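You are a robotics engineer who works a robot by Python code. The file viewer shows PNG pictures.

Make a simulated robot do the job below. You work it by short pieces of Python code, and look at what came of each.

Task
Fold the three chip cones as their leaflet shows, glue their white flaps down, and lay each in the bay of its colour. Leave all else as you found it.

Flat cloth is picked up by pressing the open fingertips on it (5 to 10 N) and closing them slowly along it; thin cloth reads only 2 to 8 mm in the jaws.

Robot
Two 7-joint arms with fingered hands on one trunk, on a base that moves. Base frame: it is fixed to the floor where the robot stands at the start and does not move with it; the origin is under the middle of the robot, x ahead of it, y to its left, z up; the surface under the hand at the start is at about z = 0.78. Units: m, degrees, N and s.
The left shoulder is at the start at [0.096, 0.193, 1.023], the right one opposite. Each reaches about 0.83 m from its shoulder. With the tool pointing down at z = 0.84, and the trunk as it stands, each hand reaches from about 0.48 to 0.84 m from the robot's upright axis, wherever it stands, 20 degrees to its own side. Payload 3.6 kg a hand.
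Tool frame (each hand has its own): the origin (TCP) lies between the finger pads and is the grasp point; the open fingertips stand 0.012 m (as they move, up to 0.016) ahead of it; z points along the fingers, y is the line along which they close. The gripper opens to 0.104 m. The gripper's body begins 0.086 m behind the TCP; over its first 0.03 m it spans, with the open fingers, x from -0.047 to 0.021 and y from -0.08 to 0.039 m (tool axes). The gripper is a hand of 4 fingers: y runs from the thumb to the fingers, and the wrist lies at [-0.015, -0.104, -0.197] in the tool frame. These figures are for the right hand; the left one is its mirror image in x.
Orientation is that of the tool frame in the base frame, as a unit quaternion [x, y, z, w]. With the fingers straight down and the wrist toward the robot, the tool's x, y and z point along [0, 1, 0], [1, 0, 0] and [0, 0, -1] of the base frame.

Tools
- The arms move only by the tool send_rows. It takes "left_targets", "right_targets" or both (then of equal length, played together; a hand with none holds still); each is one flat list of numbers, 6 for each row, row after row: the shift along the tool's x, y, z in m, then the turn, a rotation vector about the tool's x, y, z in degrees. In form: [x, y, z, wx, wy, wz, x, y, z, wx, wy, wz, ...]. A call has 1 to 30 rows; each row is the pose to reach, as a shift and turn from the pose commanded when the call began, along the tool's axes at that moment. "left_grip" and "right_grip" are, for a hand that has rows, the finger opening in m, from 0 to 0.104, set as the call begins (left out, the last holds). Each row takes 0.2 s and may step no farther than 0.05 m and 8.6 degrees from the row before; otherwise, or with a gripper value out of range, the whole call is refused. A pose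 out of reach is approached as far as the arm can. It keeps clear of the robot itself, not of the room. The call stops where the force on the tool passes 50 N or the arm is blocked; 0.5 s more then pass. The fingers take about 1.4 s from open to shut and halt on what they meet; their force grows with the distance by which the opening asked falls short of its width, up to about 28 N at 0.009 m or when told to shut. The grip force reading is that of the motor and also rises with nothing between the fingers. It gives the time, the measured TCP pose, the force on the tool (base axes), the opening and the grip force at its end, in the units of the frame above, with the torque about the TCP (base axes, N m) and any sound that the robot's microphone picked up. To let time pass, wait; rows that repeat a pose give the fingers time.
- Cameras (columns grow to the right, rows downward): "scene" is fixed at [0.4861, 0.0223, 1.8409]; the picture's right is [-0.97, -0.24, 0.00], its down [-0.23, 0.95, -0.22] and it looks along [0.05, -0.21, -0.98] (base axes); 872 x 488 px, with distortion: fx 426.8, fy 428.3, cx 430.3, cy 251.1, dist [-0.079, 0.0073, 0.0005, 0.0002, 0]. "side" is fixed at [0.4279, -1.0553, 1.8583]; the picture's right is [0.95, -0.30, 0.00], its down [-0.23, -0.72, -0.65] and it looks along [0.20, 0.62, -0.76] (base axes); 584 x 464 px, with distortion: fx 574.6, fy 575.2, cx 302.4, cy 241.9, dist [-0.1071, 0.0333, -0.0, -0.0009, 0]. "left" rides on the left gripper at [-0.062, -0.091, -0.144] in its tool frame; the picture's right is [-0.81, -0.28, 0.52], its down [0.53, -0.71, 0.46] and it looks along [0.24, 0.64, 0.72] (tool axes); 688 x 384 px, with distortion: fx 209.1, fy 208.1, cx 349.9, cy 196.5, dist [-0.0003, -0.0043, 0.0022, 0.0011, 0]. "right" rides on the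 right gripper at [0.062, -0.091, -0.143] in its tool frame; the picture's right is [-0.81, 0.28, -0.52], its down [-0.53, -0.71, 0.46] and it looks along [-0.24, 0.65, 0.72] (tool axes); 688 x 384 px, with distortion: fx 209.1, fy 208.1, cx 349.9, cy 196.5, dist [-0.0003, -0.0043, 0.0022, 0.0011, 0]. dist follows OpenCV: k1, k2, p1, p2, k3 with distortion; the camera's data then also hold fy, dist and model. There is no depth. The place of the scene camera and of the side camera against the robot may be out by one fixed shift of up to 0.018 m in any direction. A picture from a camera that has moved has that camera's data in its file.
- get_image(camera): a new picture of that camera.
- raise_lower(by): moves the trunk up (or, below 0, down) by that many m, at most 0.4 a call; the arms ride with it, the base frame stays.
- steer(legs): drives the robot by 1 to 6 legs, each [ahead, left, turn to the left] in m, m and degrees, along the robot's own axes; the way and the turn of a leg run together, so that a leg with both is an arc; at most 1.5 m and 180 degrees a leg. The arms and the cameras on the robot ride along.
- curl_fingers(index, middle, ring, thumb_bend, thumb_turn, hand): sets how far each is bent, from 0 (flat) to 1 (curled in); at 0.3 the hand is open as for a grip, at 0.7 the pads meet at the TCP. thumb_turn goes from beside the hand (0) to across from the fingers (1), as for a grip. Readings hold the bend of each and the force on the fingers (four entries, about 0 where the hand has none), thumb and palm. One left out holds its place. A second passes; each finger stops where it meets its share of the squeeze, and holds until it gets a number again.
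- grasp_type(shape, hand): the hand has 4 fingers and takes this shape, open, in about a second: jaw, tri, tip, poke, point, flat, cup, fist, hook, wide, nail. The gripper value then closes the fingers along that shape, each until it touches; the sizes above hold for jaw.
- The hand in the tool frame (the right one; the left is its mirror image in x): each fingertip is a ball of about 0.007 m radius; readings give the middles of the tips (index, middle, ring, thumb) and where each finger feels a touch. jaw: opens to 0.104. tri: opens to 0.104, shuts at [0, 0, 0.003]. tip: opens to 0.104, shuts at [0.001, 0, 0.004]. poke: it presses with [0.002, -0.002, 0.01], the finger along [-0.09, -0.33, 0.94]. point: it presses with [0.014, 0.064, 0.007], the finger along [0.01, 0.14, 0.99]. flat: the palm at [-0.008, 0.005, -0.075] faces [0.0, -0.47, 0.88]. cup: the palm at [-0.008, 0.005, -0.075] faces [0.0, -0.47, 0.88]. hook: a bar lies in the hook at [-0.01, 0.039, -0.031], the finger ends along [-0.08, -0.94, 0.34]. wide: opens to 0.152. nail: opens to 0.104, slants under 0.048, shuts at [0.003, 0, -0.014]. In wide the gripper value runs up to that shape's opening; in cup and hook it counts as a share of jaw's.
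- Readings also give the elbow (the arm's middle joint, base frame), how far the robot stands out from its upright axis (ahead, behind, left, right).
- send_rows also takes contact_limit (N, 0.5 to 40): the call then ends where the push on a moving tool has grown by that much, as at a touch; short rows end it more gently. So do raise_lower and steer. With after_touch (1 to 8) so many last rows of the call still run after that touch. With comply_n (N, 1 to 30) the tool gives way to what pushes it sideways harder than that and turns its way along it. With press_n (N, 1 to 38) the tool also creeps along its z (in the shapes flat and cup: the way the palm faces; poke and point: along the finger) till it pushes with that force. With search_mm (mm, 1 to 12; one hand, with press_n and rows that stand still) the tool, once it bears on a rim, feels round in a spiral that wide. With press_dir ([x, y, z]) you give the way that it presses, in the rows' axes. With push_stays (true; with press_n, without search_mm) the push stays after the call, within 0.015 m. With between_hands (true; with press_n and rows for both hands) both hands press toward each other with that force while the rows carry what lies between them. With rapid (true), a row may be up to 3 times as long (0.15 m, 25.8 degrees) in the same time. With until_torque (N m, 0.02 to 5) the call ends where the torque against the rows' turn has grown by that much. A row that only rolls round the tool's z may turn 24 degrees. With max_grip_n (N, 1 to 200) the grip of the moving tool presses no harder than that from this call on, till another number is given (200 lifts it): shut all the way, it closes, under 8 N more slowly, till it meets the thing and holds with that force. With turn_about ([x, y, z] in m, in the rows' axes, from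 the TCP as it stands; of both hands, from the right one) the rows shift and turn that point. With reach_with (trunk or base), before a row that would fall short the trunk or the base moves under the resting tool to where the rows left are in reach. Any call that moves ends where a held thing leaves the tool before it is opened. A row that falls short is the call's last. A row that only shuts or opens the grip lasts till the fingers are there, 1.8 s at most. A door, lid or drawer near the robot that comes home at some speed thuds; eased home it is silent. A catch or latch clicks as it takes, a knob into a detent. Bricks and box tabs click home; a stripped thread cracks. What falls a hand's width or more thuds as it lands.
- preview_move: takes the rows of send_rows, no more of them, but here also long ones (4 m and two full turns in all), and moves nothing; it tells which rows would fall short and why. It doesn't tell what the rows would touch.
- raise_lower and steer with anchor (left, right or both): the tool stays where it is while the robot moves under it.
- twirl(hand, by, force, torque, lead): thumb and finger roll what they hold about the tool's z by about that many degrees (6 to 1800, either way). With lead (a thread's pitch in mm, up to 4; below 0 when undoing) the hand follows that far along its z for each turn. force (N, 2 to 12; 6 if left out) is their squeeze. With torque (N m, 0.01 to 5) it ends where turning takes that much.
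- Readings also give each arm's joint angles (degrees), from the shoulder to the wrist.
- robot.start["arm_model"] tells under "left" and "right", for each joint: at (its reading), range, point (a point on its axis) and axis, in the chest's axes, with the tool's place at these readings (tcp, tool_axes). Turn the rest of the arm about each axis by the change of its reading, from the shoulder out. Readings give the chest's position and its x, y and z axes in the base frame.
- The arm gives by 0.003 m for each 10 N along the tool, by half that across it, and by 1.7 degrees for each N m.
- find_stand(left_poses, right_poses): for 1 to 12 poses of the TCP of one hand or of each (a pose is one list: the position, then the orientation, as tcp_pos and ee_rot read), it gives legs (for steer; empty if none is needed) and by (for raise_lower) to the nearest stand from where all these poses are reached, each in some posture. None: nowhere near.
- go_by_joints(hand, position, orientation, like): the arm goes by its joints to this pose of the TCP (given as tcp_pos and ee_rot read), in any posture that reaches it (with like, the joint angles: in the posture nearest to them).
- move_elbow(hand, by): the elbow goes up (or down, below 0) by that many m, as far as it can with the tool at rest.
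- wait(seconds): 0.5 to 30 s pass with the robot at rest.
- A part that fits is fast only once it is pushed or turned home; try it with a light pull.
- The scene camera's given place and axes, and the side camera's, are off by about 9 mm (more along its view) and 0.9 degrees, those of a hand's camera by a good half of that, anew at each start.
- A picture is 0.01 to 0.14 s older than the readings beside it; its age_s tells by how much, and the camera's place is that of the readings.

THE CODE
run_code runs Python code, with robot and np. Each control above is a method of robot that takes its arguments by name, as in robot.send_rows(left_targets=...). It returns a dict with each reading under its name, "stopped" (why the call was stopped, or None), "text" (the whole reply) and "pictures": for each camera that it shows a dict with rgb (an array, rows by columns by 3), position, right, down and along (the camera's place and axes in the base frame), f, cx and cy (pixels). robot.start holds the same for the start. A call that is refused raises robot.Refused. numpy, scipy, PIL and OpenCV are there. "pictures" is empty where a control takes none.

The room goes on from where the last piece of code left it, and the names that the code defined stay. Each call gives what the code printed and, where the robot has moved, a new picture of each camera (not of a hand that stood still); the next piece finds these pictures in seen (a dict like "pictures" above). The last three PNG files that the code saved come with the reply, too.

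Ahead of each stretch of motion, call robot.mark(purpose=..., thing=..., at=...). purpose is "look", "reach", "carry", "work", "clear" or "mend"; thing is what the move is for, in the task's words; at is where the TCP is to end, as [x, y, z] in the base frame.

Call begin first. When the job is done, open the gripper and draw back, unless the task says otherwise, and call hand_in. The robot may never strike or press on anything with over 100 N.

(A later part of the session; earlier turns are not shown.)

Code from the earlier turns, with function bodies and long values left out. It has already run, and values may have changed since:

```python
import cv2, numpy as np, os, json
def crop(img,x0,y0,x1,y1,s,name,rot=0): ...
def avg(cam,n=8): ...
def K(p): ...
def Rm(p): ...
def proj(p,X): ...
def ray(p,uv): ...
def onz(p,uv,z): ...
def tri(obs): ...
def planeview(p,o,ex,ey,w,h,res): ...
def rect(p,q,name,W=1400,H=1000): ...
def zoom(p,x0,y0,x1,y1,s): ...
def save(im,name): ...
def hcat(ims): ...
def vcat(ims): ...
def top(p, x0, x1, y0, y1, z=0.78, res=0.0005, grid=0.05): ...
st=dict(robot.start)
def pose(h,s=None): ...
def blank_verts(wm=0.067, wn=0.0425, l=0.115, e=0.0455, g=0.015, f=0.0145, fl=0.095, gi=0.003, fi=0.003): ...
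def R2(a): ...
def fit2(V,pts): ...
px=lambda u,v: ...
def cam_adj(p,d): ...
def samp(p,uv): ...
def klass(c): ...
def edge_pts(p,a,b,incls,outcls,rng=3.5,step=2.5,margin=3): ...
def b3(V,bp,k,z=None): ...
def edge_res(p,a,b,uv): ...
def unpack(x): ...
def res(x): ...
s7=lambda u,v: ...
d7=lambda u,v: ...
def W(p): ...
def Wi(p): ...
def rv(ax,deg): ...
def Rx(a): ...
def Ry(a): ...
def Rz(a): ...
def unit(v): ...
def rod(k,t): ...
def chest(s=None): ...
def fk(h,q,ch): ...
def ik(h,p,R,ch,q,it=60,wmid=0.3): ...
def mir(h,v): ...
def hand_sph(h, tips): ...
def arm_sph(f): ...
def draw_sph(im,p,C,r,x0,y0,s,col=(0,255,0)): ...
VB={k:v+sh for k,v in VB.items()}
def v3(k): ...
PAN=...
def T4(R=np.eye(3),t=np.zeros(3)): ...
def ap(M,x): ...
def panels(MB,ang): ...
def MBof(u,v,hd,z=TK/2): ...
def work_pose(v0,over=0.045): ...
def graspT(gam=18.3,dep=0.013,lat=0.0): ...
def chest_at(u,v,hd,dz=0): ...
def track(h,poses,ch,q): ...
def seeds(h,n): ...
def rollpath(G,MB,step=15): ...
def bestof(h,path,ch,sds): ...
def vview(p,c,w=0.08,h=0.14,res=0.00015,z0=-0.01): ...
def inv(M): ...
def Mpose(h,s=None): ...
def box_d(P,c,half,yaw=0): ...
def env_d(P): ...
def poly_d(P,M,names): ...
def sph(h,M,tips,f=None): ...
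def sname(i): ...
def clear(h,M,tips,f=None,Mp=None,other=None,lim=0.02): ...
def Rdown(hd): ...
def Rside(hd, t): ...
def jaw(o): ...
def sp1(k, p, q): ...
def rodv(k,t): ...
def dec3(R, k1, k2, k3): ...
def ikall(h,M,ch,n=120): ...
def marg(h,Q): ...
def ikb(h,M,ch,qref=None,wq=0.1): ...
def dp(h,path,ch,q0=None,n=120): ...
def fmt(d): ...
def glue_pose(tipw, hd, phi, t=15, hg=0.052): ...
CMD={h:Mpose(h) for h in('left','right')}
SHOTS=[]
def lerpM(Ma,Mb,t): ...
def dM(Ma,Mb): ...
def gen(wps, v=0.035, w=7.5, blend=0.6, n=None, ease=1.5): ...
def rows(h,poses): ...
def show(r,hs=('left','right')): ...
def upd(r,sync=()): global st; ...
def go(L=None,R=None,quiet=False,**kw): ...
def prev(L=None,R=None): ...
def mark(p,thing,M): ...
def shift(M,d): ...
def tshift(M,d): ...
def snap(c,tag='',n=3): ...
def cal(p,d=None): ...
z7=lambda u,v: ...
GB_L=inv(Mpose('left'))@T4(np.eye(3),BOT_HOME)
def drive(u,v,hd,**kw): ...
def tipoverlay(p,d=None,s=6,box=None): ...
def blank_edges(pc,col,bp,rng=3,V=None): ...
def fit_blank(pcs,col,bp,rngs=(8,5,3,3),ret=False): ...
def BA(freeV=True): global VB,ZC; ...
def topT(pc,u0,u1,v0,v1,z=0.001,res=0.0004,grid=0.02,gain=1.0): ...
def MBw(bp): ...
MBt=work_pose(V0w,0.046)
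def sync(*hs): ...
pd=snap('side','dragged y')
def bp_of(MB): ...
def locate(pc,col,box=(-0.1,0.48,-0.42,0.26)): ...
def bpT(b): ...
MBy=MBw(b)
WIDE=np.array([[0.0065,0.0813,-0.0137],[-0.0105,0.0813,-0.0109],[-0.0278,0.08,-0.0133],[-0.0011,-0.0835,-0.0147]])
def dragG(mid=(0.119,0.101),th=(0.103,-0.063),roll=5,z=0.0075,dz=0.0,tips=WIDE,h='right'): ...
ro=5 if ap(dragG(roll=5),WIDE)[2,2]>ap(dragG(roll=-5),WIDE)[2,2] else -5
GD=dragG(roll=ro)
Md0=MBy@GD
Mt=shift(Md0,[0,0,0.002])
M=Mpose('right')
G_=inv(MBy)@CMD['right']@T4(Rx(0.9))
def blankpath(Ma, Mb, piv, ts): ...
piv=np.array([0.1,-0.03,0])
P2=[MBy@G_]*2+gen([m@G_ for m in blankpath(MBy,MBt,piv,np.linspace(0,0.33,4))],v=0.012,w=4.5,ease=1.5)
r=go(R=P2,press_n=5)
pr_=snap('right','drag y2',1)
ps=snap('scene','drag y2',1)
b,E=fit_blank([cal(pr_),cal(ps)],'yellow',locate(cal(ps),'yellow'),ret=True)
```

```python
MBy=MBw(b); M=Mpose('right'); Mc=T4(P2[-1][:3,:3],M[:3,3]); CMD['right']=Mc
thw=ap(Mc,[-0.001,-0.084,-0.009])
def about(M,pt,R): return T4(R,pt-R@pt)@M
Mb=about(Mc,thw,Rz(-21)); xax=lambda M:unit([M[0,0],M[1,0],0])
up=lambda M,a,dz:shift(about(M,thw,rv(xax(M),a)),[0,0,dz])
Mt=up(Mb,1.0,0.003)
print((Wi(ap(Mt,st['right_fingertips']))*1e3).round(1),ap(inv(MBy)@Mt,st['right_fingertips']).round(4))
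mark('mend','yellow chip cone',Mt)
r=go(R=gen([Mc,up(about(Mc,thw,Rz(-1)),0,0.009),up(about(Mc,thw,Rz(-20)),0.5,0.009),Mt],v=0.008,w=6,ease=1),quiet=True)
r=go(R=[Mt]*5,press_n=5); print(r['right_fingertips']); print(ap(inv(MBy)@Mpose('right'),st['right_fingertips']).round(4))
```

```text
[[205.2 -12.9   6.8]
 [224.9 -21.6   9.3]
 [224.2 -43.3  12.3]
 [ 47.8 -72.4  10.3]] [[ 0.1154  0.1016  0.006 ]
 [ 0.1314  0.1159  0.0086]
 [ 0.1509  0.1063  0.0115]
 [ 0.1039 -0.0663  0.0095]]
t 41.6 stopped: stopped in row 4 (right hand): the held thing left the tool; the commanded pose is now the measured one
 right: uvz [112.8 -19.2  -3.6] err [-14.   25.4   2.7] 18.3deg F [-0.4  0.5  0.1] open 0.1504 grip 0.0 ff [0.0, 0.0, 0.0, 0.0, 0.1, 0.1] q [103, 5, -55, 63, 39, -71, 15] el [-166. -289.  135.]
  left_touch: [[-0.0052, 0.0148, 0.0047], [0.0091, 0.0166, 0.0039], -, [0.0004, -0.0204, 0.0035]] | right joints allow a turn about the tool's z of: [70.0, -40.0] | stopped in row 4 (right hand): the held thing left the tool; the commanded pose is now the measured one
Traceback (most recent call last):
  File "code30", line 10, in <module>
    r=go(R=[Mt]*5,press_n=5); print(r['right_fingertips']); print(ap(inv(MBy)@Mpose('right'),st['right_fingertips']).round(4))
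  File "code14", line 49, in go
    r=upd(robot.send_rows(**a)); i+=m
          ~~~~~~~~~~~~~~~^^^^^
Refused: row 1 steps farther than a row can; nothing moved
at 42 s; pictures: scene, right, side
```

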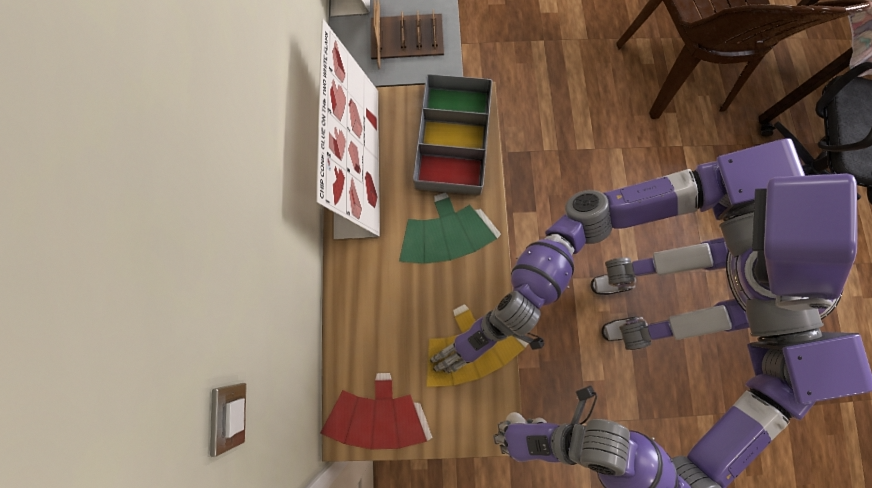

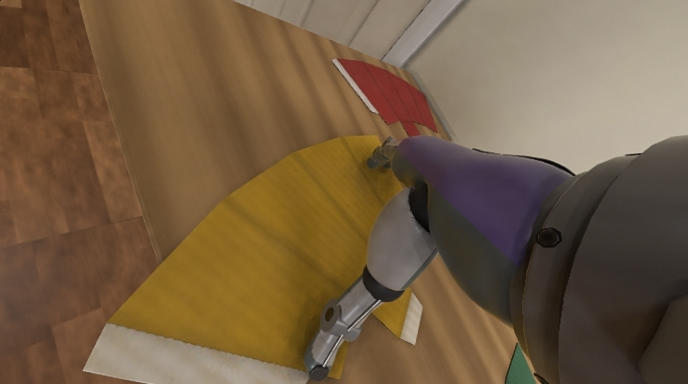

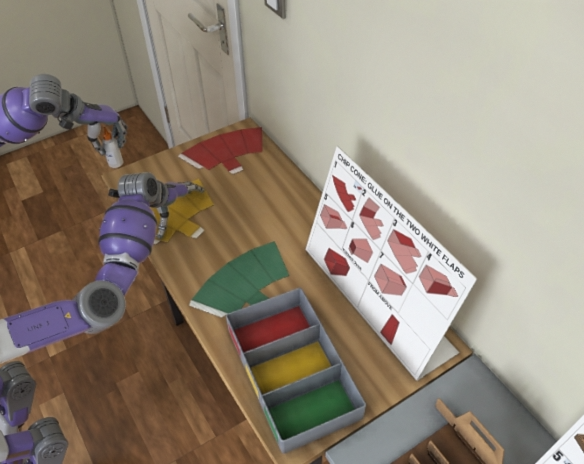

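```python
_go=go
class Stop(Exception): pass
def go(L=None,R=None,ok=False,**kw):
    r=_go(L=L,R=R,**kw)
    if r['stopped'] and not ok: raise Stop(r['stopped'])
    return r
sync('right'); print((Wi(ap(Mpose('right'),st['right_fingertips']))*1e3).round(1),st['right_fingertips'])
Mt=shift(Mt,[0,0,0.002])
r=go(R=gen([CMD['right'],shift(lerpM(CMD['right'],Mt,0.3),[0,0,0.003]),shift(Mt,[0,0,0.001])],v=0.008,w=6,ease=1),quiet=True)
r=go(R=[Mt]*5,press_n=5); print(r['right_fingertips']); print(ap(inv(MBy)@Mpose('right'),st['right_fingertips']).round(4))
```

```text
[[175.2  36.8   9.9]
 [197.4  31.9  11.5]
 [204.6  12.5  16.8]
 [ 46.7 -69.2  10.4]] [[0.006, 0.0836, -0.0138], [-0.0113, 0.0984, -0.0137], [-0.0316, 0.0925, -0.0172], [-0.0015, -0.0828, -0.0142]]
t 44.5 stopped: None
 right: uvz [128.3 -45.   -7.6] err [ 1.6 -0.4 -3.3] 0.5deg F [-0.8 -0.5  4.8] open 0.1515 grip 2.5 ff [2.8, 0.7, 0.0, 0.0, 1.6, 0.1] q [104, 4, -55, 61, 29, -76, 31] el [-164. -286.  137.]
  left_mean force: [-0.1, -0.05, -0.66] | left_touch: [[-0.0041, 0.0151, 0.0042], [0.0091, 0.0156, 0.005], -, [-0.0003, -0.0209, 0.003]] | right_mean force: [-0.5, -0.19, 3.55] | right_touch: [[0.0061, 0.084, -0.0104], [-0.0104, 0.0996, -0.0074], -, [-0.0007, -0.0831, -0.0075]] | right joints allow a turn about the tool's z of: [50.0, -50.0]
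[[0.0067, 0.0836, -0.0153], [-0.0108, 0.1001, -0.013], [-0.0316, 0.0925, -0.0172], [-0.0008, -0.0835, -0.0134]]
[[ 0.1127  0.1025  0.0054]
 [ 0.1319  0.1172  0.0045]
 [ 0.1514  0.1077  0.0106]
 [ 0.1041 -0.0646  0.0059]]
at 45 s; pictures: scene, right, side
```

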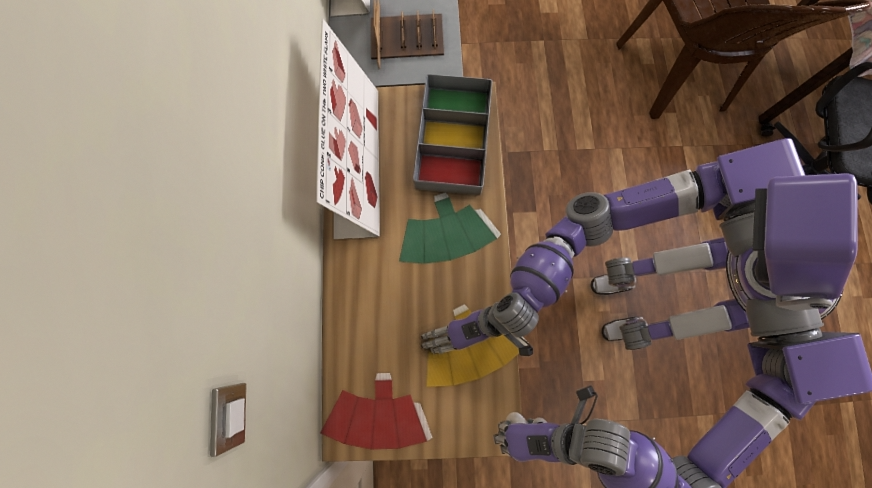

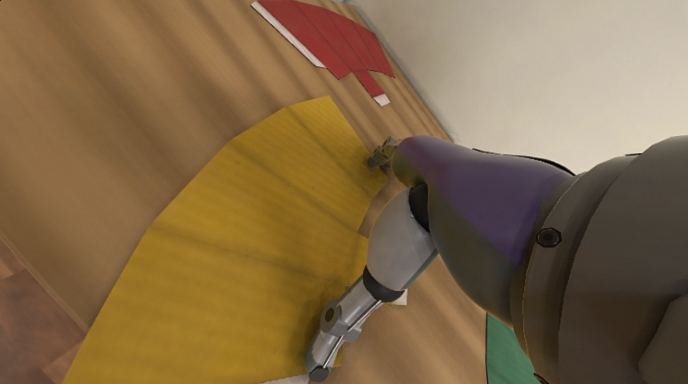

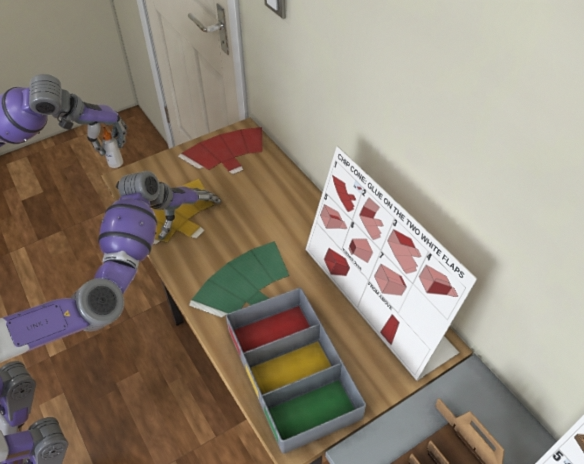

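```python
M=Mpose('right'); CMD['right']=T4(Mt[:3,:3],M[:3,3])
iw=ap(M,st['right_fingertips'][0]); tw=ap(M,st['right_fingertips'][3])
M2=about(about(CMD['right'],(iw+tw)/2,rv(xax(M),0.3)),iw,rv(iw-tw,-3))
print((Wi(ap(M2,st['right_fingertips']))*1e3).round(1))
G_=inv(MBy)@M2; MB0=MBy.copy()
P2=[M2]*2+gen([m@G_ for m in blankpath(MB0,MBt,piv,np.linspace(0,0.45,4))],v=0.012,w=4,ease=1.5)
mark('work','yellow chip cone',MBt@G_)
r=go(R=P2,press_n=5); print(r['right_fingertips'])
pr_=snap('right','drag y3',1); ps=snap('scene','drag y3',1)
b,E=fit_blank([cal(pr_),cal(ps)],'yellow',locate(cal(ps),'yellow'),ret=True); print(bpT(b),'wanted',bpT(bp_of(blankpath(MB0,MBt,piv,[0.45])[0])))
print(ap(inv(MBw(b))@Mpose('right'),st['right_fingertips']).round(4))
```

```text
[[205.2 -10.6   5.4]
 [226.5 -22.1   5.3]
 [225.8 -43.4  12.5]
 [ 49.3 -71.2   7.5]]
t 47.4 stopped: None
 right: uvz [108.5   3.6  -7.3] err [0.5 0.8 0.1] 0.8deg F [ 0.7 -0.3  6.2] open 0.1524 grip 4.1 ff [3.0, 0.4, 0.0, 0.0, 3.4, 0.0] q [104, 2, -54, 58, 44, -68, -2] el [-162. -276.  136.]
  left_touch: [[-0.0049, 0.015, 0.0043], [0.0094, 0.0157, 0.0041], -, [-0.0002, -0.0207, 0.003]] | right_touch: [[0.0058, 0.0836, -0.0092], [-0.01, 0.1003, -0.0069], -, [-0.0028, -0.0827, -0.0074]] | right joints allow a turn about the tool's z of: [80.0, -30.0]
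[[0.0047, 0.0845, -0.0145], [-0.0108, 0.1001, -0.013], [-0.0316, 0.0925, -0.0172], [-0.0035, -0.0824, -0.0145]]
[  6.2  49.2 -34.1] wanted [  3.2  49.4 -33.1]
[[ 0.1114  0.1044  0.0052]
 [ 0.1283  0.1185  0.0058]
 [ 0.1476  0.1092  0.0129]
 [ 0.1041 -0.0625  0.0072]]
at 47 s; pictures: scene, right, side
```

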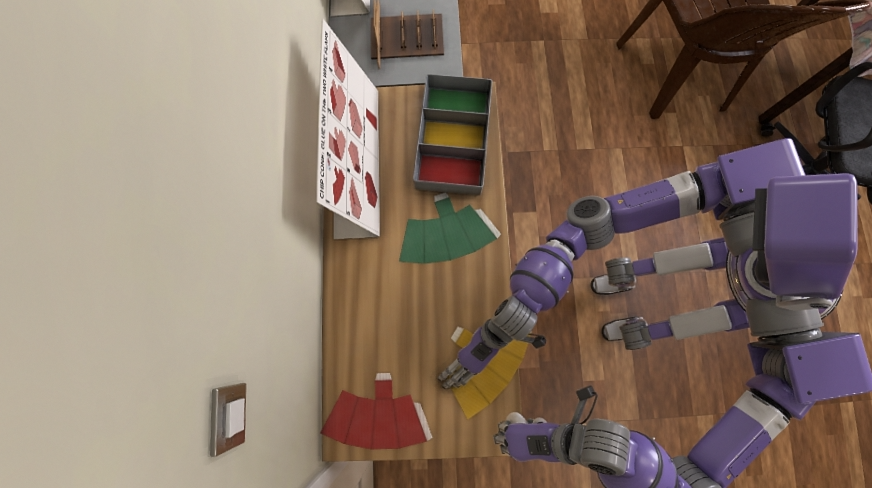

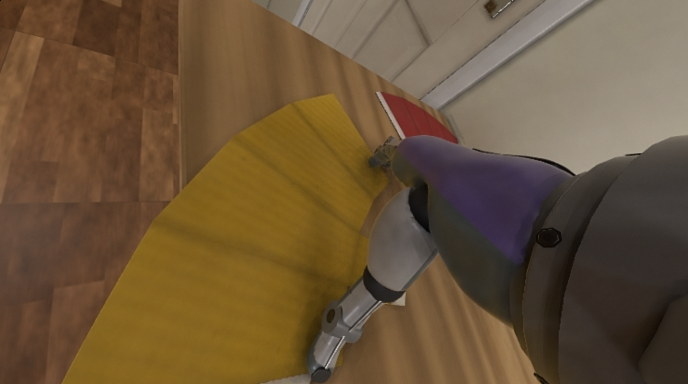

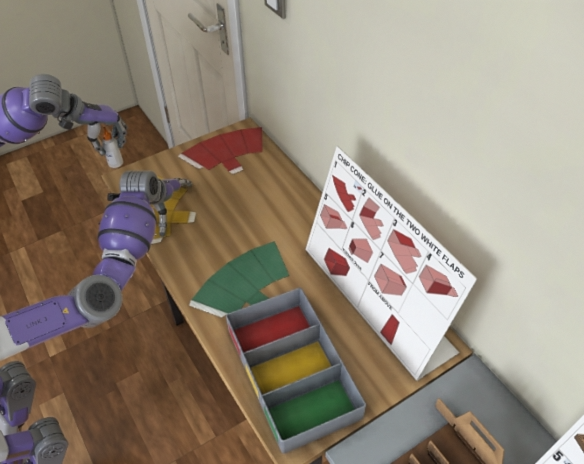

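```python
MBy=MBw(b); M=Mpose('right'); CMD['right']=T4(P2[-1][:3,:3],M[:3,3])
def bottle_sph(Mb): return ap(Mb,[[0,0,z] for z in(0.012,0.03,0.05,0.065,0.09,0.105)]),np.array([.021,.02,.02,.02,.011,.008])
def tipsR(h): return mir(h,st[h+'_fingertips'])
def now_sph(h): return sph(h,Mpose(h),tipsR(h),fk(h,st[h+'_joint angles'],chest()))
oL=now_sph('left'); bs=bottle_sph(Mpose('left')@GB_L); oL=(np.vstack([oL[0],bs[0]]),np.r_[oL[1],bs[1]])
for v0 in(0.05,0.04,0.03):
    MBt=work_pose(v0,0.046)
    G_=inv(MBy)@about(CMD['right'],M[:3,3],rv(xax(M),0.2))
    P2=gen([CMD['right']]+[m@G_ for m in blankpath(MBy,MBt,piv,np.linspace(0.25,1,4))],v=0.012,w=4,ease=1.5)
    Q,msg=dp('right',P2,chest(),np.array(st['right_joint angles'])); print(v0,msg,None if Q is None else Q[-1].round(),fmt(clear('right',P2[-1],tipsR('right'),other=oL,lim=0.06))); r=prev(R=P2)
```

```text
0.05 margin 20 maxstep 5 [111.  -3. -62.  43.  80. -67. -50.] table:-2(idx7) other:46(palm/arm7)
preview: every row is in reach
right fingertips at the last pose, as now bent (base frame): [[0.327, 0.142, 0.781], [0.338, 0.162, 0.781], [0.359, 0.16, 0.789], [0.383, -0.015, 0.785]]
0.04 margin 22 maxstep 5 [110.  -1. -60.  46.  78. -68. -49.] table:-2(idx7) other:53(idx3/arm7)
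preview: every row is in reach
right fingertips at the last pose, as now bent (base frame): [[0.33, 0.132, 0.781], [0.34, 0.152, 0.781], [0.362, 0.151, 0.79], [0.385, -0.025, 0.785]]
0.03 margin 24 maxstep 5 [110.   1. -61.  49.  78. -68. -49.] table:-2(idx7) other:58(idx3/arm7)
preview: every row is in reach
right fingertips at the last pose, as now bent (base frame): [[0.332, 0.123, 0.781], [0.343, 0.143, 0.781], [0.365, 0.141, 0.789], [0.388, -0.035, 0.785]]
at 47 s; pictures: scene, side
```

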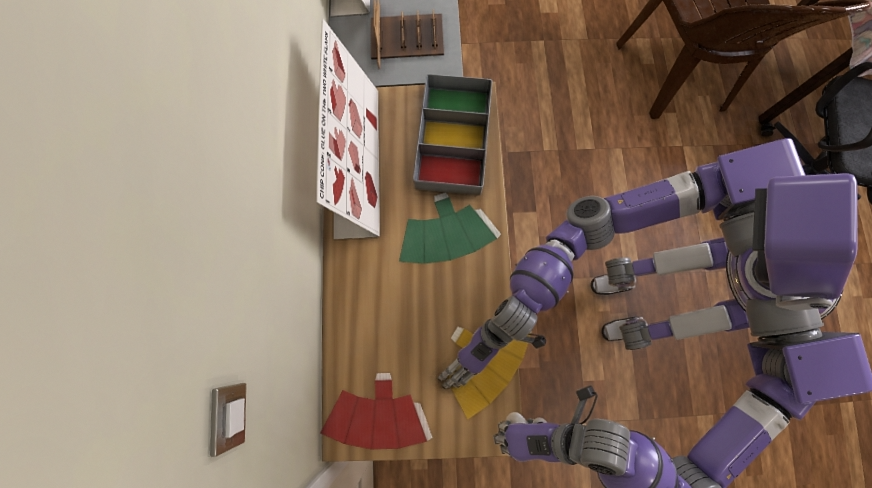

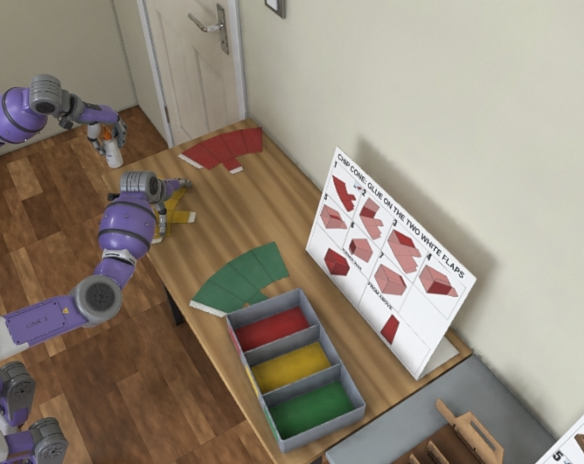

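```python
def area_c(names):
    V=np.array([VB[k] for k in names]); x,y=V.T; c=x*np.roll(y,-1)-np.roll(x,-1)*y; a=c.sum()/2
    return abs(a),np.array([((x+np.roll(x,-1))*c).sum(),((y+np.roll(y,-1))*c).sum()])/(6*a)
ac=[area_c(PAN[k]) for k in PAN]; COM=sum(a*c for a,c in ac)/sum(a for a,c in ac)
V0w=0.045; MBt=work_pose(V0w,0.050); print('com',Wi(ap(MBt,np.r_[COM,0])))
P2=gen([CMD['right']]+[m@G_ for m in blankpath(MBy,MBt,piv,np.linspace(0.25,1,4))],v=0.012,w=4,ease=1.5)
mark('work','yellow chip cone',P2[-1])
r=go(R=P2,press_n=5)
pr_=snap('right','drag y4',1); ps=snap('scene','drag y4',1); pl=snap('left','drag y4',1)
b,E=fit_blank([cal(pr_),cal(ps),cal(pl)],'yellow',bp_of(MBt),ret=True); print(bpT(b),'wanted',bpT(bp_of(MBt)),sum(len(e[3]) for e in E))
MBy=MBw(b)
```

```text
com [0.01946786 0.03707289 0.00075   ]
t 50.1 stopped: None
 right: uvz [61.5 42.2 -8.3] err [ 0.8 -1.4 -1. ] 1.0deg F [ 1.2 -1.3  7.3] open 0.1527 grip 3.3 ff [3.9, 0.8, 0.0, 0.0, 2.7, 0.0] q [105, -2, -50, 49, 67, -72, -49] el [-165. -253.  149.]
  left_touch: [[-0.0048, 0.0147, 0.0041], [0.0089, 0.016, 0.0042], -, [0.0002, -0.0211, 0.0036]] | right_touch: [[0.0055, 0.0853, -0.0112], [-0.009, 0.0989, -0.0072], -, [-0.0016, -0.0829, -0.008]] | right joints allow a turn about the tool's z of: [130.0, -10.0]
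[-49.   14.5   5.6] wanted [-46.7  12.    6.3] 405
at 50 s; pictures: scene, right, side
```

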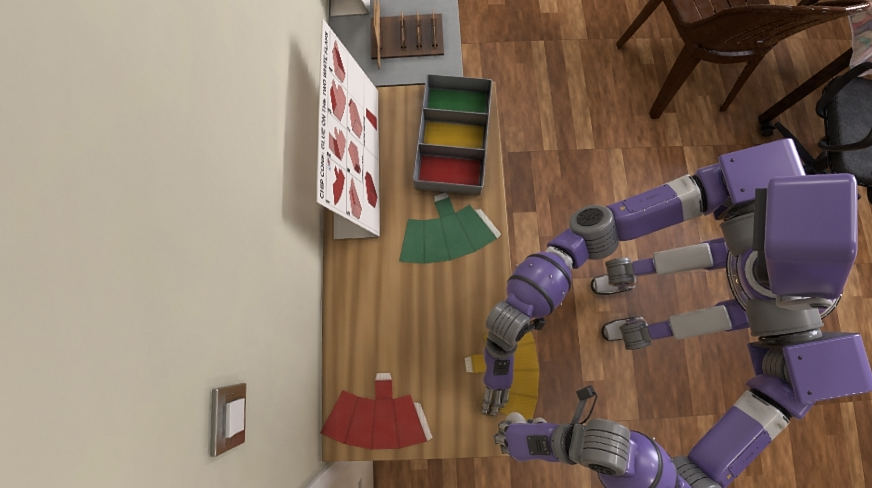

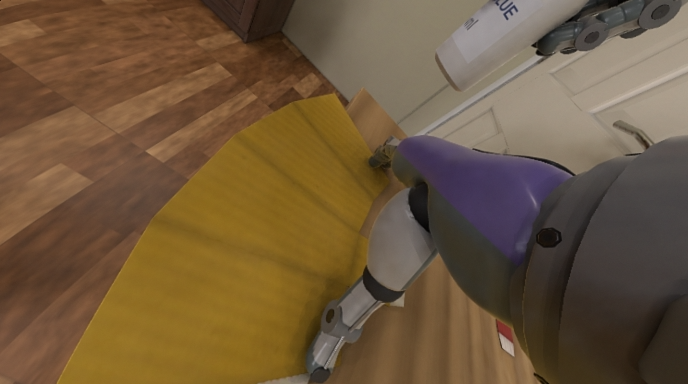

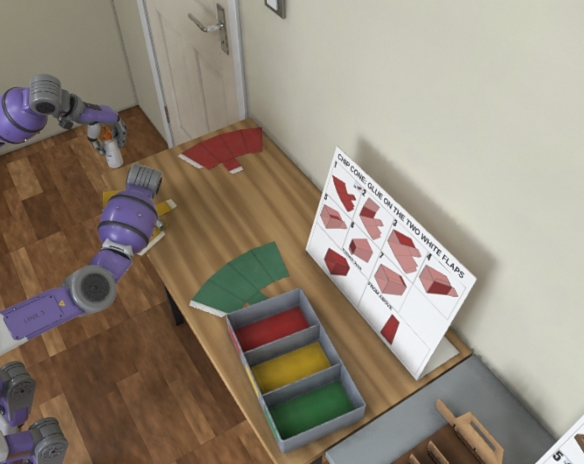

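```python
def toolview(pc,M,x,y0=-0.1,y1=0.12,z0=-0.13,z1=0.03,res=0.0002,gain=1.4,tips=None):
    im=planeview(pc,ap(M,[x,y0,z0]),M[:3,1],M[:3,2],y1-y0,z1-z0,res); im=np.clip(im*gain,0,255).astype(np.uint8)
    for y in np.arange(np.ceil(y0/.01)*.01,y1,.01):
        cv2.putText(im,f'{y*1e3:.0f}',(int((y-y0)/res)-8,12),0,0.35,(255,255,0),1)
        for z in np.arange(np.ceil(z0/.01)*.01,z1,.01): cv2.drawMarker(im,(int((y-y0)/res),int((z-z0)/res)),(0,255,255),cv2.MARKER_CROSS,4,1)
    for z in np.arange(np.ceil(z0/.01)*.01,z1,.01): cv2.putText(im,f'{z*1e3:.0f}',(2,int((z-z0)/res)+4),0,0.35,(255,255,0),1)
    if tips is not None:
        for t in tips: cv2.circle(im,(int((t[1]-y0)/res),int((t[2]-z0)/res)),int(0.007/res),(0,255,0),1)
    return im
p1=[p for p in SHOTS if p['tag']=='dragged y' and p['cam']=='right'][0]
print('cam in left tool',ap(inv(Mpose('left')),p1['position']))
save(toolview(cal(p1),Mpose('left'),-0.012,y0=-0.05,y1=0.08,z0=-0.09,z1=0.03,res=0.00013,tips=st['left_fingertips']),'a.png')
save(np.clip(zoom(pl,380,40,688,300,4.5)*1.4,0,255).astype(np.uint8),'b.png')
save(np.clip(zoom(pd,90,110,220,270,7)*1.1,0,255).astype(np.uint8),'c.png')
```

```text
cam in left tool [-0.2125549  -0.0797254   0.00376898]
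at 50 s; pictures: a.png, b.png, c.png
```

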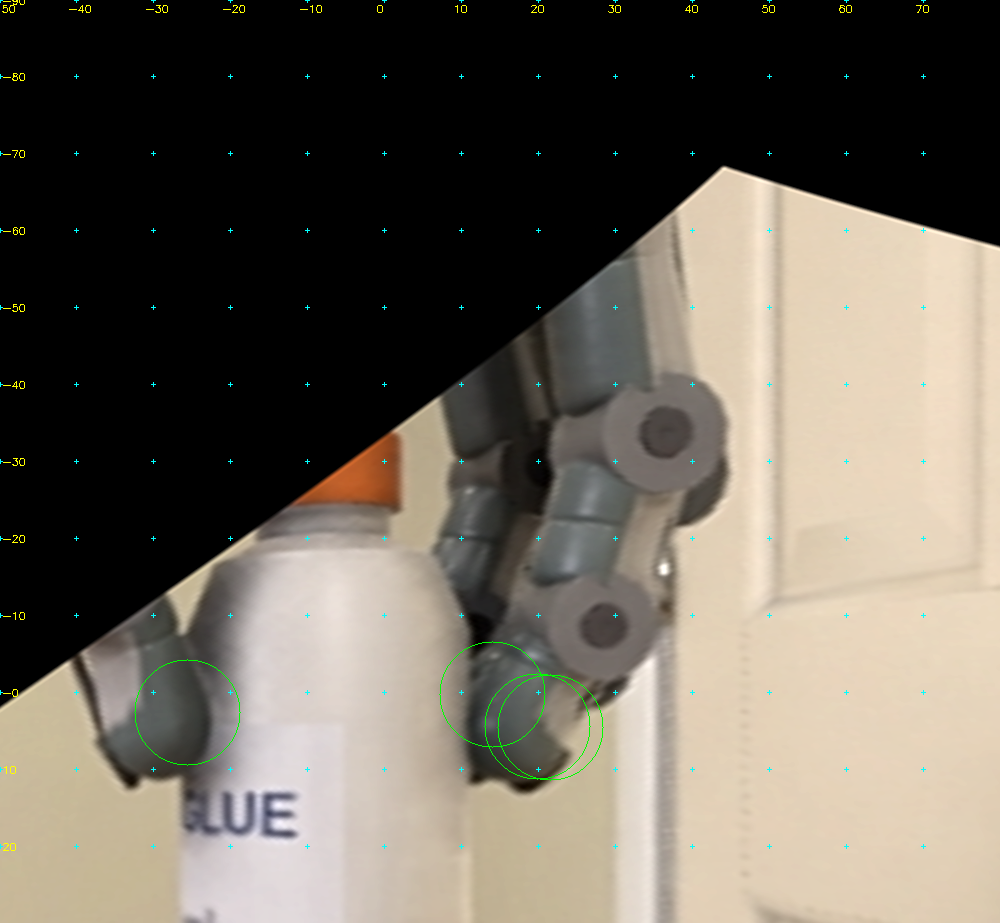

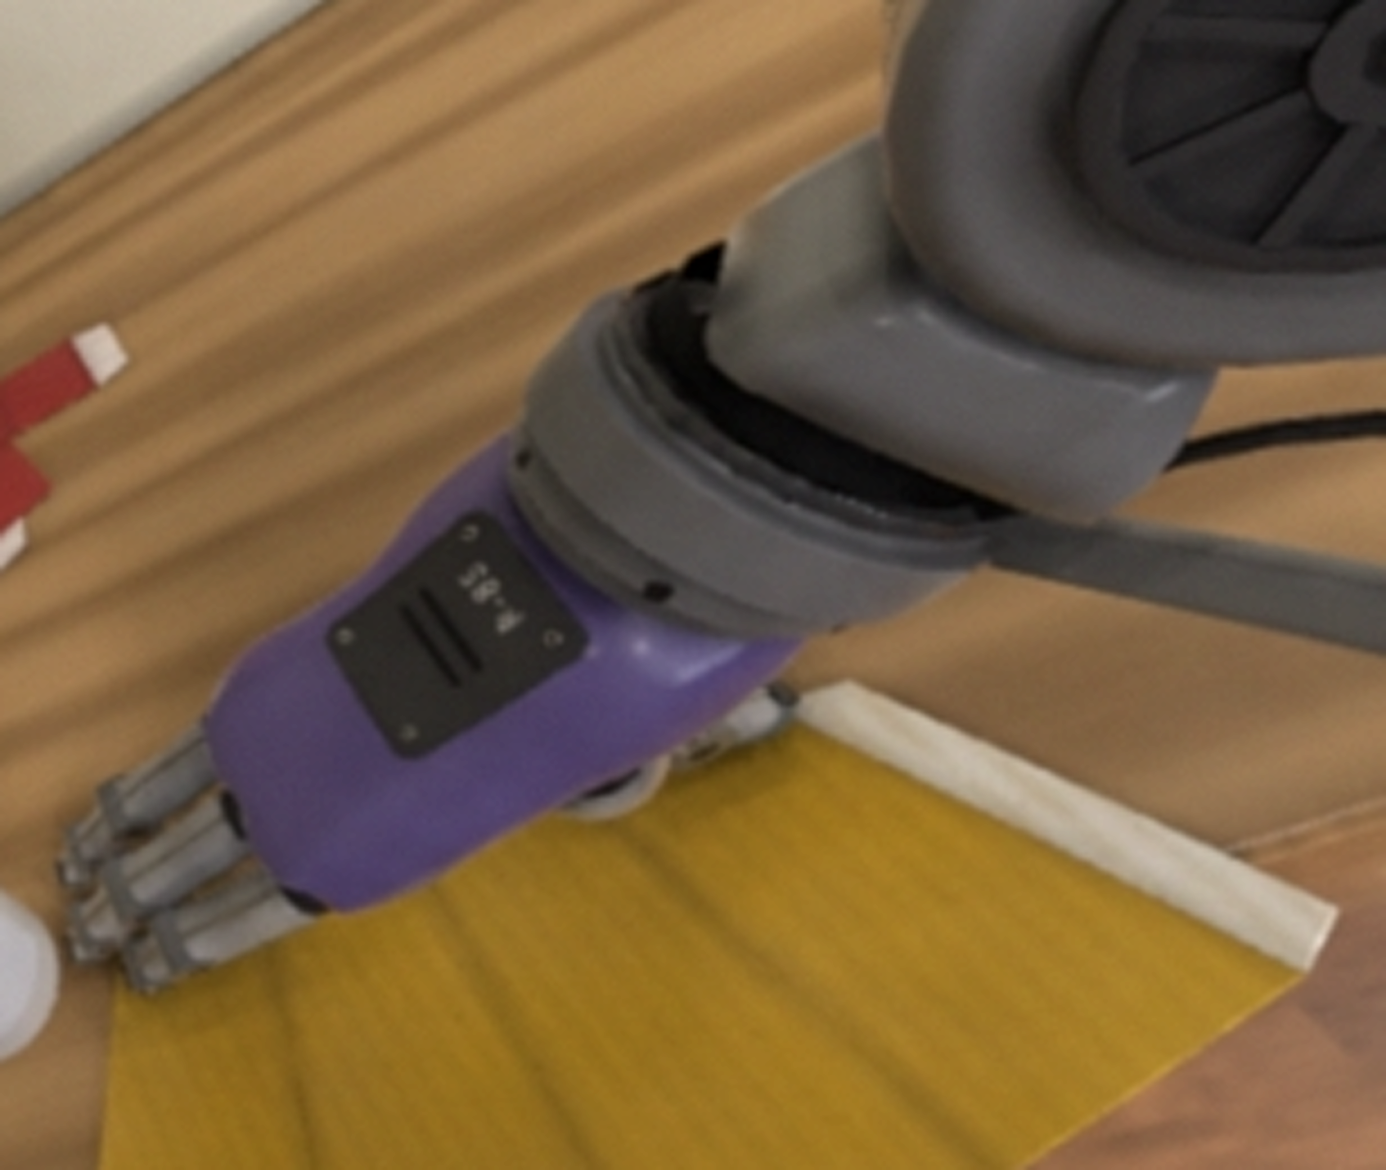

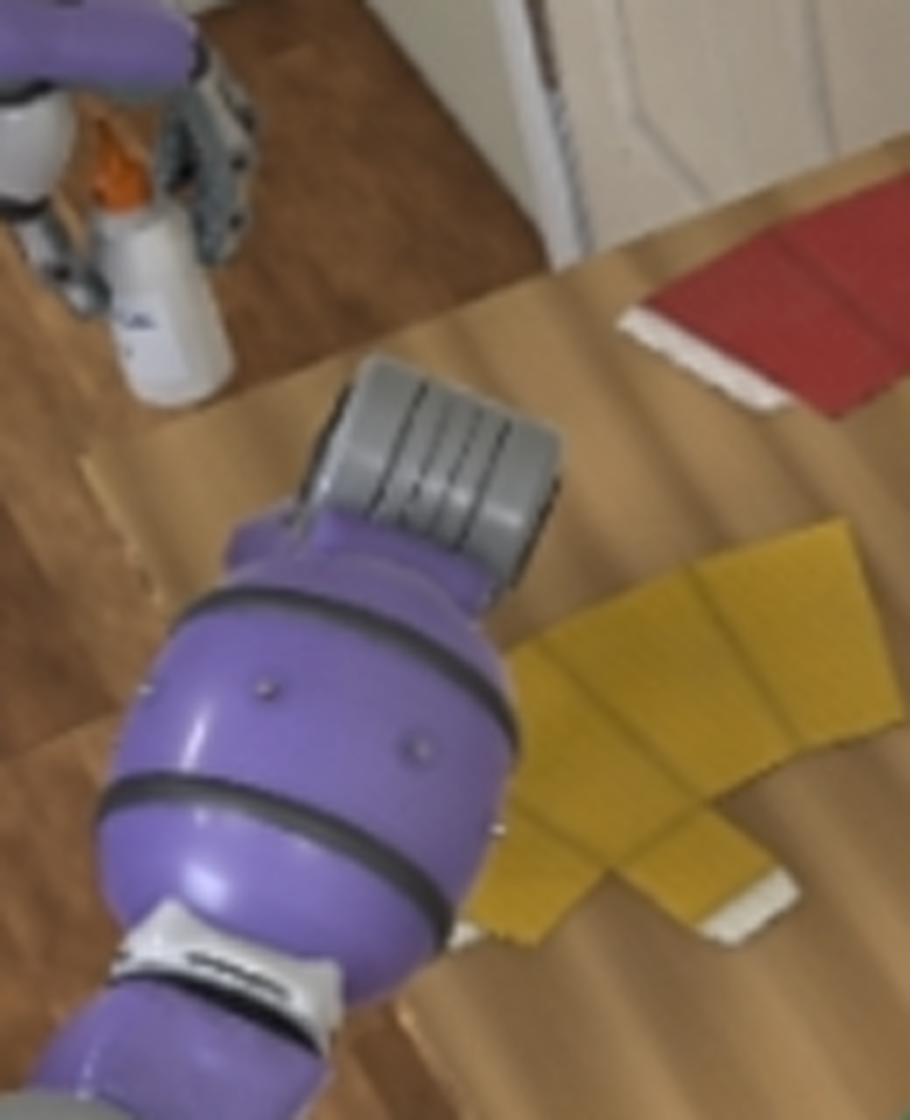

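```python
def place_tip(R,tip,pt): return T4(R,np.asarray(pt)-R@np.asarray(tip))
tp=np.array(st['right_fingertips'])
Rh=Rdown(88)@Rx(2.5)@Ry(0)
def holdpose(MB,tp,Rh,ptb=(0.062,-0.010)):
    return place_tip(Rh,tp[0],ap(MB,[ptb[0],ptb[1],0.007]))
tp0=np.array([[0.006,0.0836,-0.0138],[-0.0111,0.100,-0.015],[-0.0316,0.0925,-0.0172],[-0.0015,-0.083,-0.0145]])
Mh=holdpose(MBy,tp0,Rh); print((Wi(ap(Mh,tp0))*1e3).round(1),ap(inv(MBy)@Mh,tp0).round(3))
for ang in(dict(C=90,T=90),dict(C=100,T=60)): print(fmt(clear('right',Mh,tp0,Mp=panels(MBy,ang))))
sync('right')
mark('reach','yellow chip cone',Mh)
P1=gen([CMD['right'],shift(CMD['right'],[0,-0.002,0.016]),shift(Mh,[0,0.002,0.016]),shift(Mh,[0,0,0.004])],v=0.022)
r=go(R=P1,ok=True)
if r['stopped']:
    r=go(R=gen([CMD['right'],shift(lerpM(CMD['right'],Mh,0.15),[0,0,0.012]),shift(Mh,[0,0.002,0.014]),shift(Mh,[0,0,0.004])],v=0.022))
```

```text
[[  13.7   10.6    7.8]
 [  31.4   26.5    8.2]
 [  51.6   18.4   10.8]
 [  15.4 -155.9   15.7]] [[ 0.062 -0.01   0.007]
 [ 0.081  0.004  0.007]
 [ 0.1   -0.006  0.01 ]
 [ 0.047 -0.176  0.015]]
table:1(idx7) B:-1(idx7) C:12(mid7) T:0(idx3) A:10(idx7) E:9(ring7)
table:1(idx7) B:-1(idx7) C:11(mid7) T:12(palm) A:10(idx7) E:9(ring7)
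t 51.0 stopped: stopped in row 3 (right hand): the held thing left the tool; the commanded pose is now the measured one
 right: uvz [58.8 36.5 -0.2] err [ 42.  110.1  -1.8] 8.5deg F [ 0.5  0.4 -0.1] open 0.1505 grip 0.2 ff [0.0, 0.0, 0.0, 0.0, 0.0, 0.0] q [107, 0, -54, 51, 71, -72, -47] el [-161. -261.  153.]
  left_touch: [[-0.0047, 0.0141, 0.0042], [0.0089, 0.0162, 0.0037], -, [0.0002, -0.0206, 0.0028]] | right joints allow a turn about the tool's z of: [130.0, -10.0] | stopped in row 3 (right hand): the held thing left the tool; the commanded pose is now the measured one
t 53.0 stopped: None
 right: uvz [ 16.6 -74.3   1.2] err [-0.1 -0.7 -0.4] 0.1deg F [-0.2  0.3 -0.1] open 0.1505 grip 0.0 ff [0.0, 0.0, 0.1, 0.0, 0.0, 0.1] q [99, 18, -49, 76, 76, -83, -36] el [-171. -364.  117.]
  left_touch: [[-0.0051, 0.0154, 0.0035], [0.0088, 0.0162, 0.0043], -, [-0.0002, -0.0208, 0.0025]] | right joints allow a turn about the tool's z of: [110.0, -50.0]
at 53 s; pictures: scene, right, side
```

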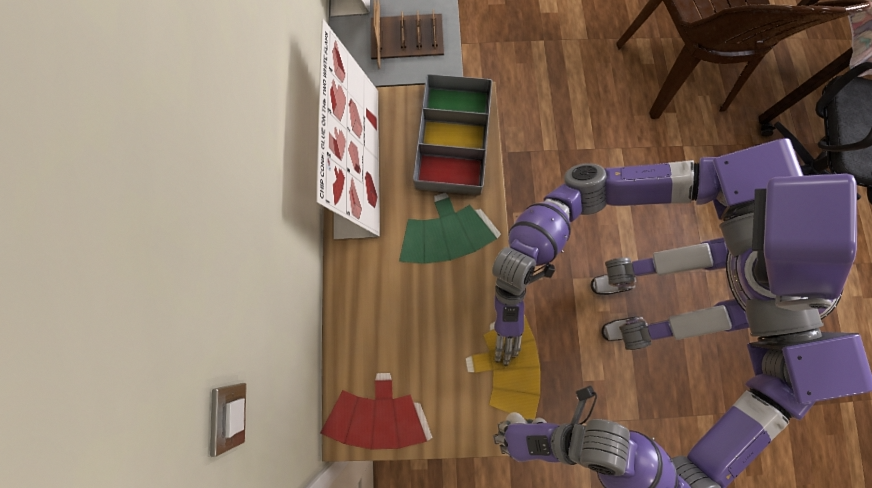

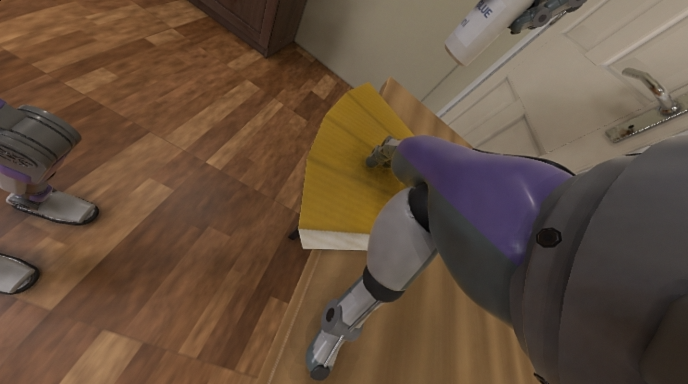

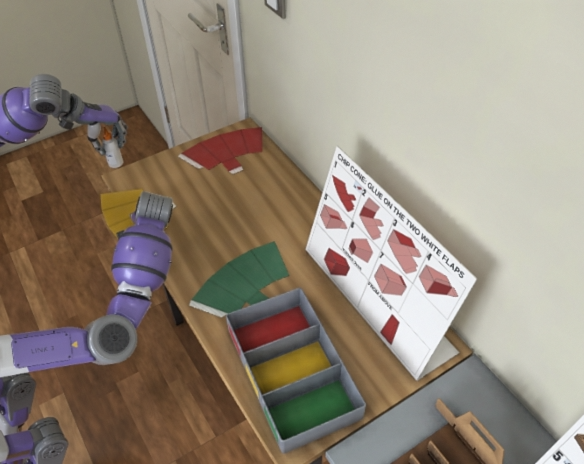

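```python
def chk(h,P,tips,Mp=None,other=None,lim=0.02,step=1,extra=None):
    Q,msg=dp(h,P,chest(),np.array(st[h+'_joint angles'])); print(h,len(P),'rows',msg,None if Q is None else (Q[0].round(),Q[-1].round()))
    worst={}
    for i in range(0,len(P),step):
        tp=tips[i] if isinstance(tips,list) else tips; mp=Mp[i] if isinstance(Mp,list) else Mp; ot=other[i] if isinstance(other,list) else other
        for k,v in clear(h,P[i],tp,None if Q is None else fk(h,Q[i],chest()),Mp=mp,other=ot,lim=lim).items():
            if k not in worst or v[0]<worst[k][0]: worst[k]=(v[0],v[1]+'@'+str(i))
    print('   ',fmt(worst)); return Q
TMP=W([0.19,-0.07,0])
sync('left')
for hd in(-20,-40):
    Ms=T4(Rdown(hd),TMP+[0,0,0.058]); Ms[:3,3]+=TMP-(Ms@GB_L)[:3,3]
    P1=gen([CMD['left'],shift(lerpM(CMD['left'],Ms,0.55),[0.06,0.02,0.02]),shift(Ms,[0,0,0.035]),shift(Ms,[0,0,0.004])],v=0.03)
    chk('left',P1,jaw(0.035),other=now_sph('right'),lim=0.08); prev(L=P1)
```

```text
left 13 rows no ik at 10 None
    other:23(cam/wrist@12) table:51(mid7@12)
preview: left hand would fall short: row 11, 12, 13 (row 11: the arm is stretched; short by 0.004 m and 0.0 degrees; the last pose is in reach with the trunk moved by -0.05 m; with reach_with the robot looks for a place from which the rows are in reach)
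left fingertips at the last pose, as now bent (base frame): [[0.531, -0.026, 0.839], [0.533, -0.009, 0.839], [0.528, 0.008, 0.843], [0.486, -0.016, 0.84]]
left 13 rows no ik at 8 None
    other:50(cam/fl1@12) table:51(mid7@12)
preview: left hand would fall short: row 9, 10, 11, 12, 13 (row 9: the arm is stretched; short by 0.006 m and 1.0 degrees; no clear posture reaches the last pose from here; it does with the base 0.1 m ahead and 0.0 to the left; it does with the tool turned by [10.0, -28.0, 0.0] degrees about the base axes; with reach_with the robot looks for a place from which the rows are in reach)
left fingertips at the last pose, as now bent (base frame): [[0.527, -0.032, 0.839], [0.535, -0.017, 0.839], [0.535, 0.0, 0.843], [0.488, -0.007, 0.84]]
at 53 s; pictures: scene, side
```

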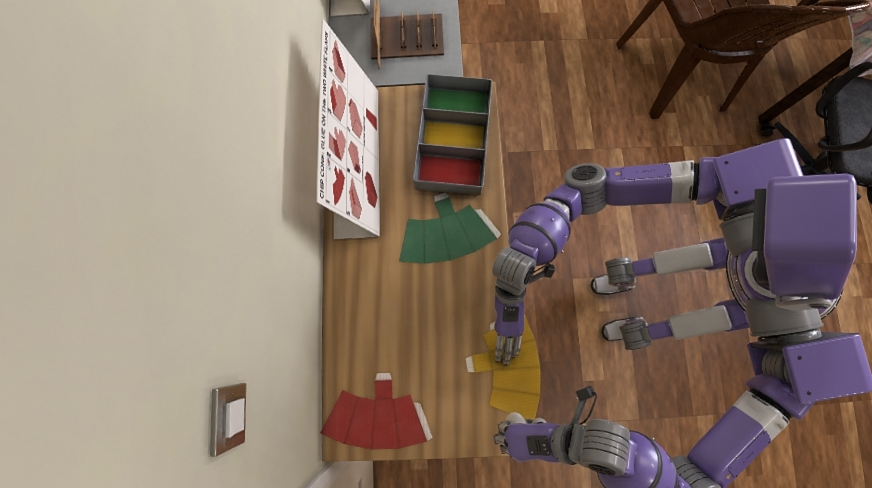

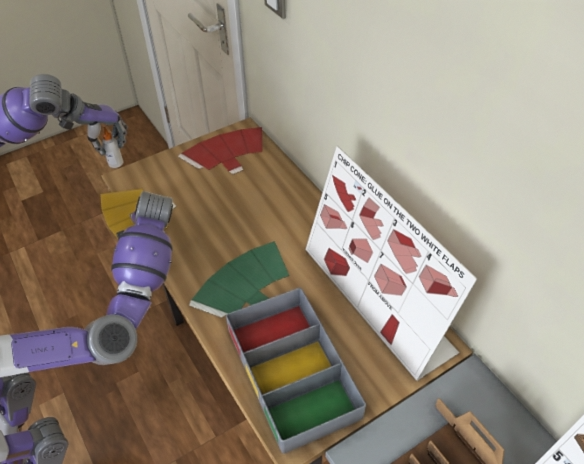

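```python
TMP=W([0.172,-0.055,0]); hd=-22
Ms=T4(Rdown(hd),TMP+[0,0,0.058]); Ms[:3,3]+=TMP-(Ms@GB_L)[:3,3]
P1=gen([CMD['left'],shift(lerpM(CMD['left'],Ms,0.55),[0.05,0.02,0.02]),shift(Ms,[0,0,0.035]),shift(Ms,[0,0,0.005])],v=0.03)
Pall=P1+[Ms,shift(Ms,[0,0,0.04]),shift(Ms,[0,0,0.075])]
chk('left',Pall,jaw(0.035),other=now_sph('right'),lim=0.08); r=prev(L=Pall)
if 'every row is in reach' in r['text']:
    mark('carry','glue bottle',Ms)
    r=go(L=P1); sync('left')
    r=go(L=[lerpM(CMD['left'],shift(Ms,[0,0,-0.003]),t) for t in np.linspace(0.25,1,4)],contact_limit=2.0,ok=True)
```

```text
left 15 rows margin 20 maxstep 8 (array([112.,  39., -46.,  92.,  53., -95.,  35.]), array([128.,  -0., -60.,  31.,  65., -69.,  -1.]))
    other:26(cam/fl1@12) table:47(mid7@12)
preview: every row is in reach
left fingertips at the last pose, as now bent (base frame): [[0.509, -0.017, 0.909], [0.512, 0.0, 0.91], [0.507, 0.017, 0.914], [0.464, -0.005, 0.91]]
t 55.8 stopped: None
 left: uvz [171.8 -56.9  63.4] err [-1.  -1.1  0.6] 0.2deg F [-0.6 -0.3 -0.4] open 0.0292 grip 6.2 ff [4.5, 2.3, 0.1, 0.1, 6.4, 0.1] q [117, 0, -51, 38, 52, -67, 0] el [-188.   77.  208.]
  left_touch: [[-0.0043, 0.0151, 0.0036], [0.0089, 0.0157, 0.004], -, [-0.0006, -0.0212, 0.003]] | left joints allow a turn about the tool's z of: [10.0, -50.0]
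t 57.3 stopped: stopped in row 4 (left hand): the force on the tool changed by as much as was asked; the commanded pose now lies on the row's line, as far along as the tool got
 left: uvz [174.1 -55.9  58.4] err [ 1.3 -0.1  3.6] 0.2deg F [ 1.  -0.1  0.2] open 0.0295 grip 6.2 ff [4.5, 2.5, 0.0, 0.0, 6.8, 0.0] q [117, 0, -51, 37, 52, -66, -1] el [-191.   76.  208.]
  left_touch: [[-0.0039, 0.0146, 0.0037], [0.0084, 0.0166, 0.004], -, [0.0002, -0.0215, 0.0034]] | left joints allow a turn about the tool's z of: [10.0, -50.0] | stopped in row 4 (left hand): the force on the tool changed by as much as was asked; the commanded pose now lies on the row's line, as far along as the tool got
at 57 s; pictures: scene, left, side
```

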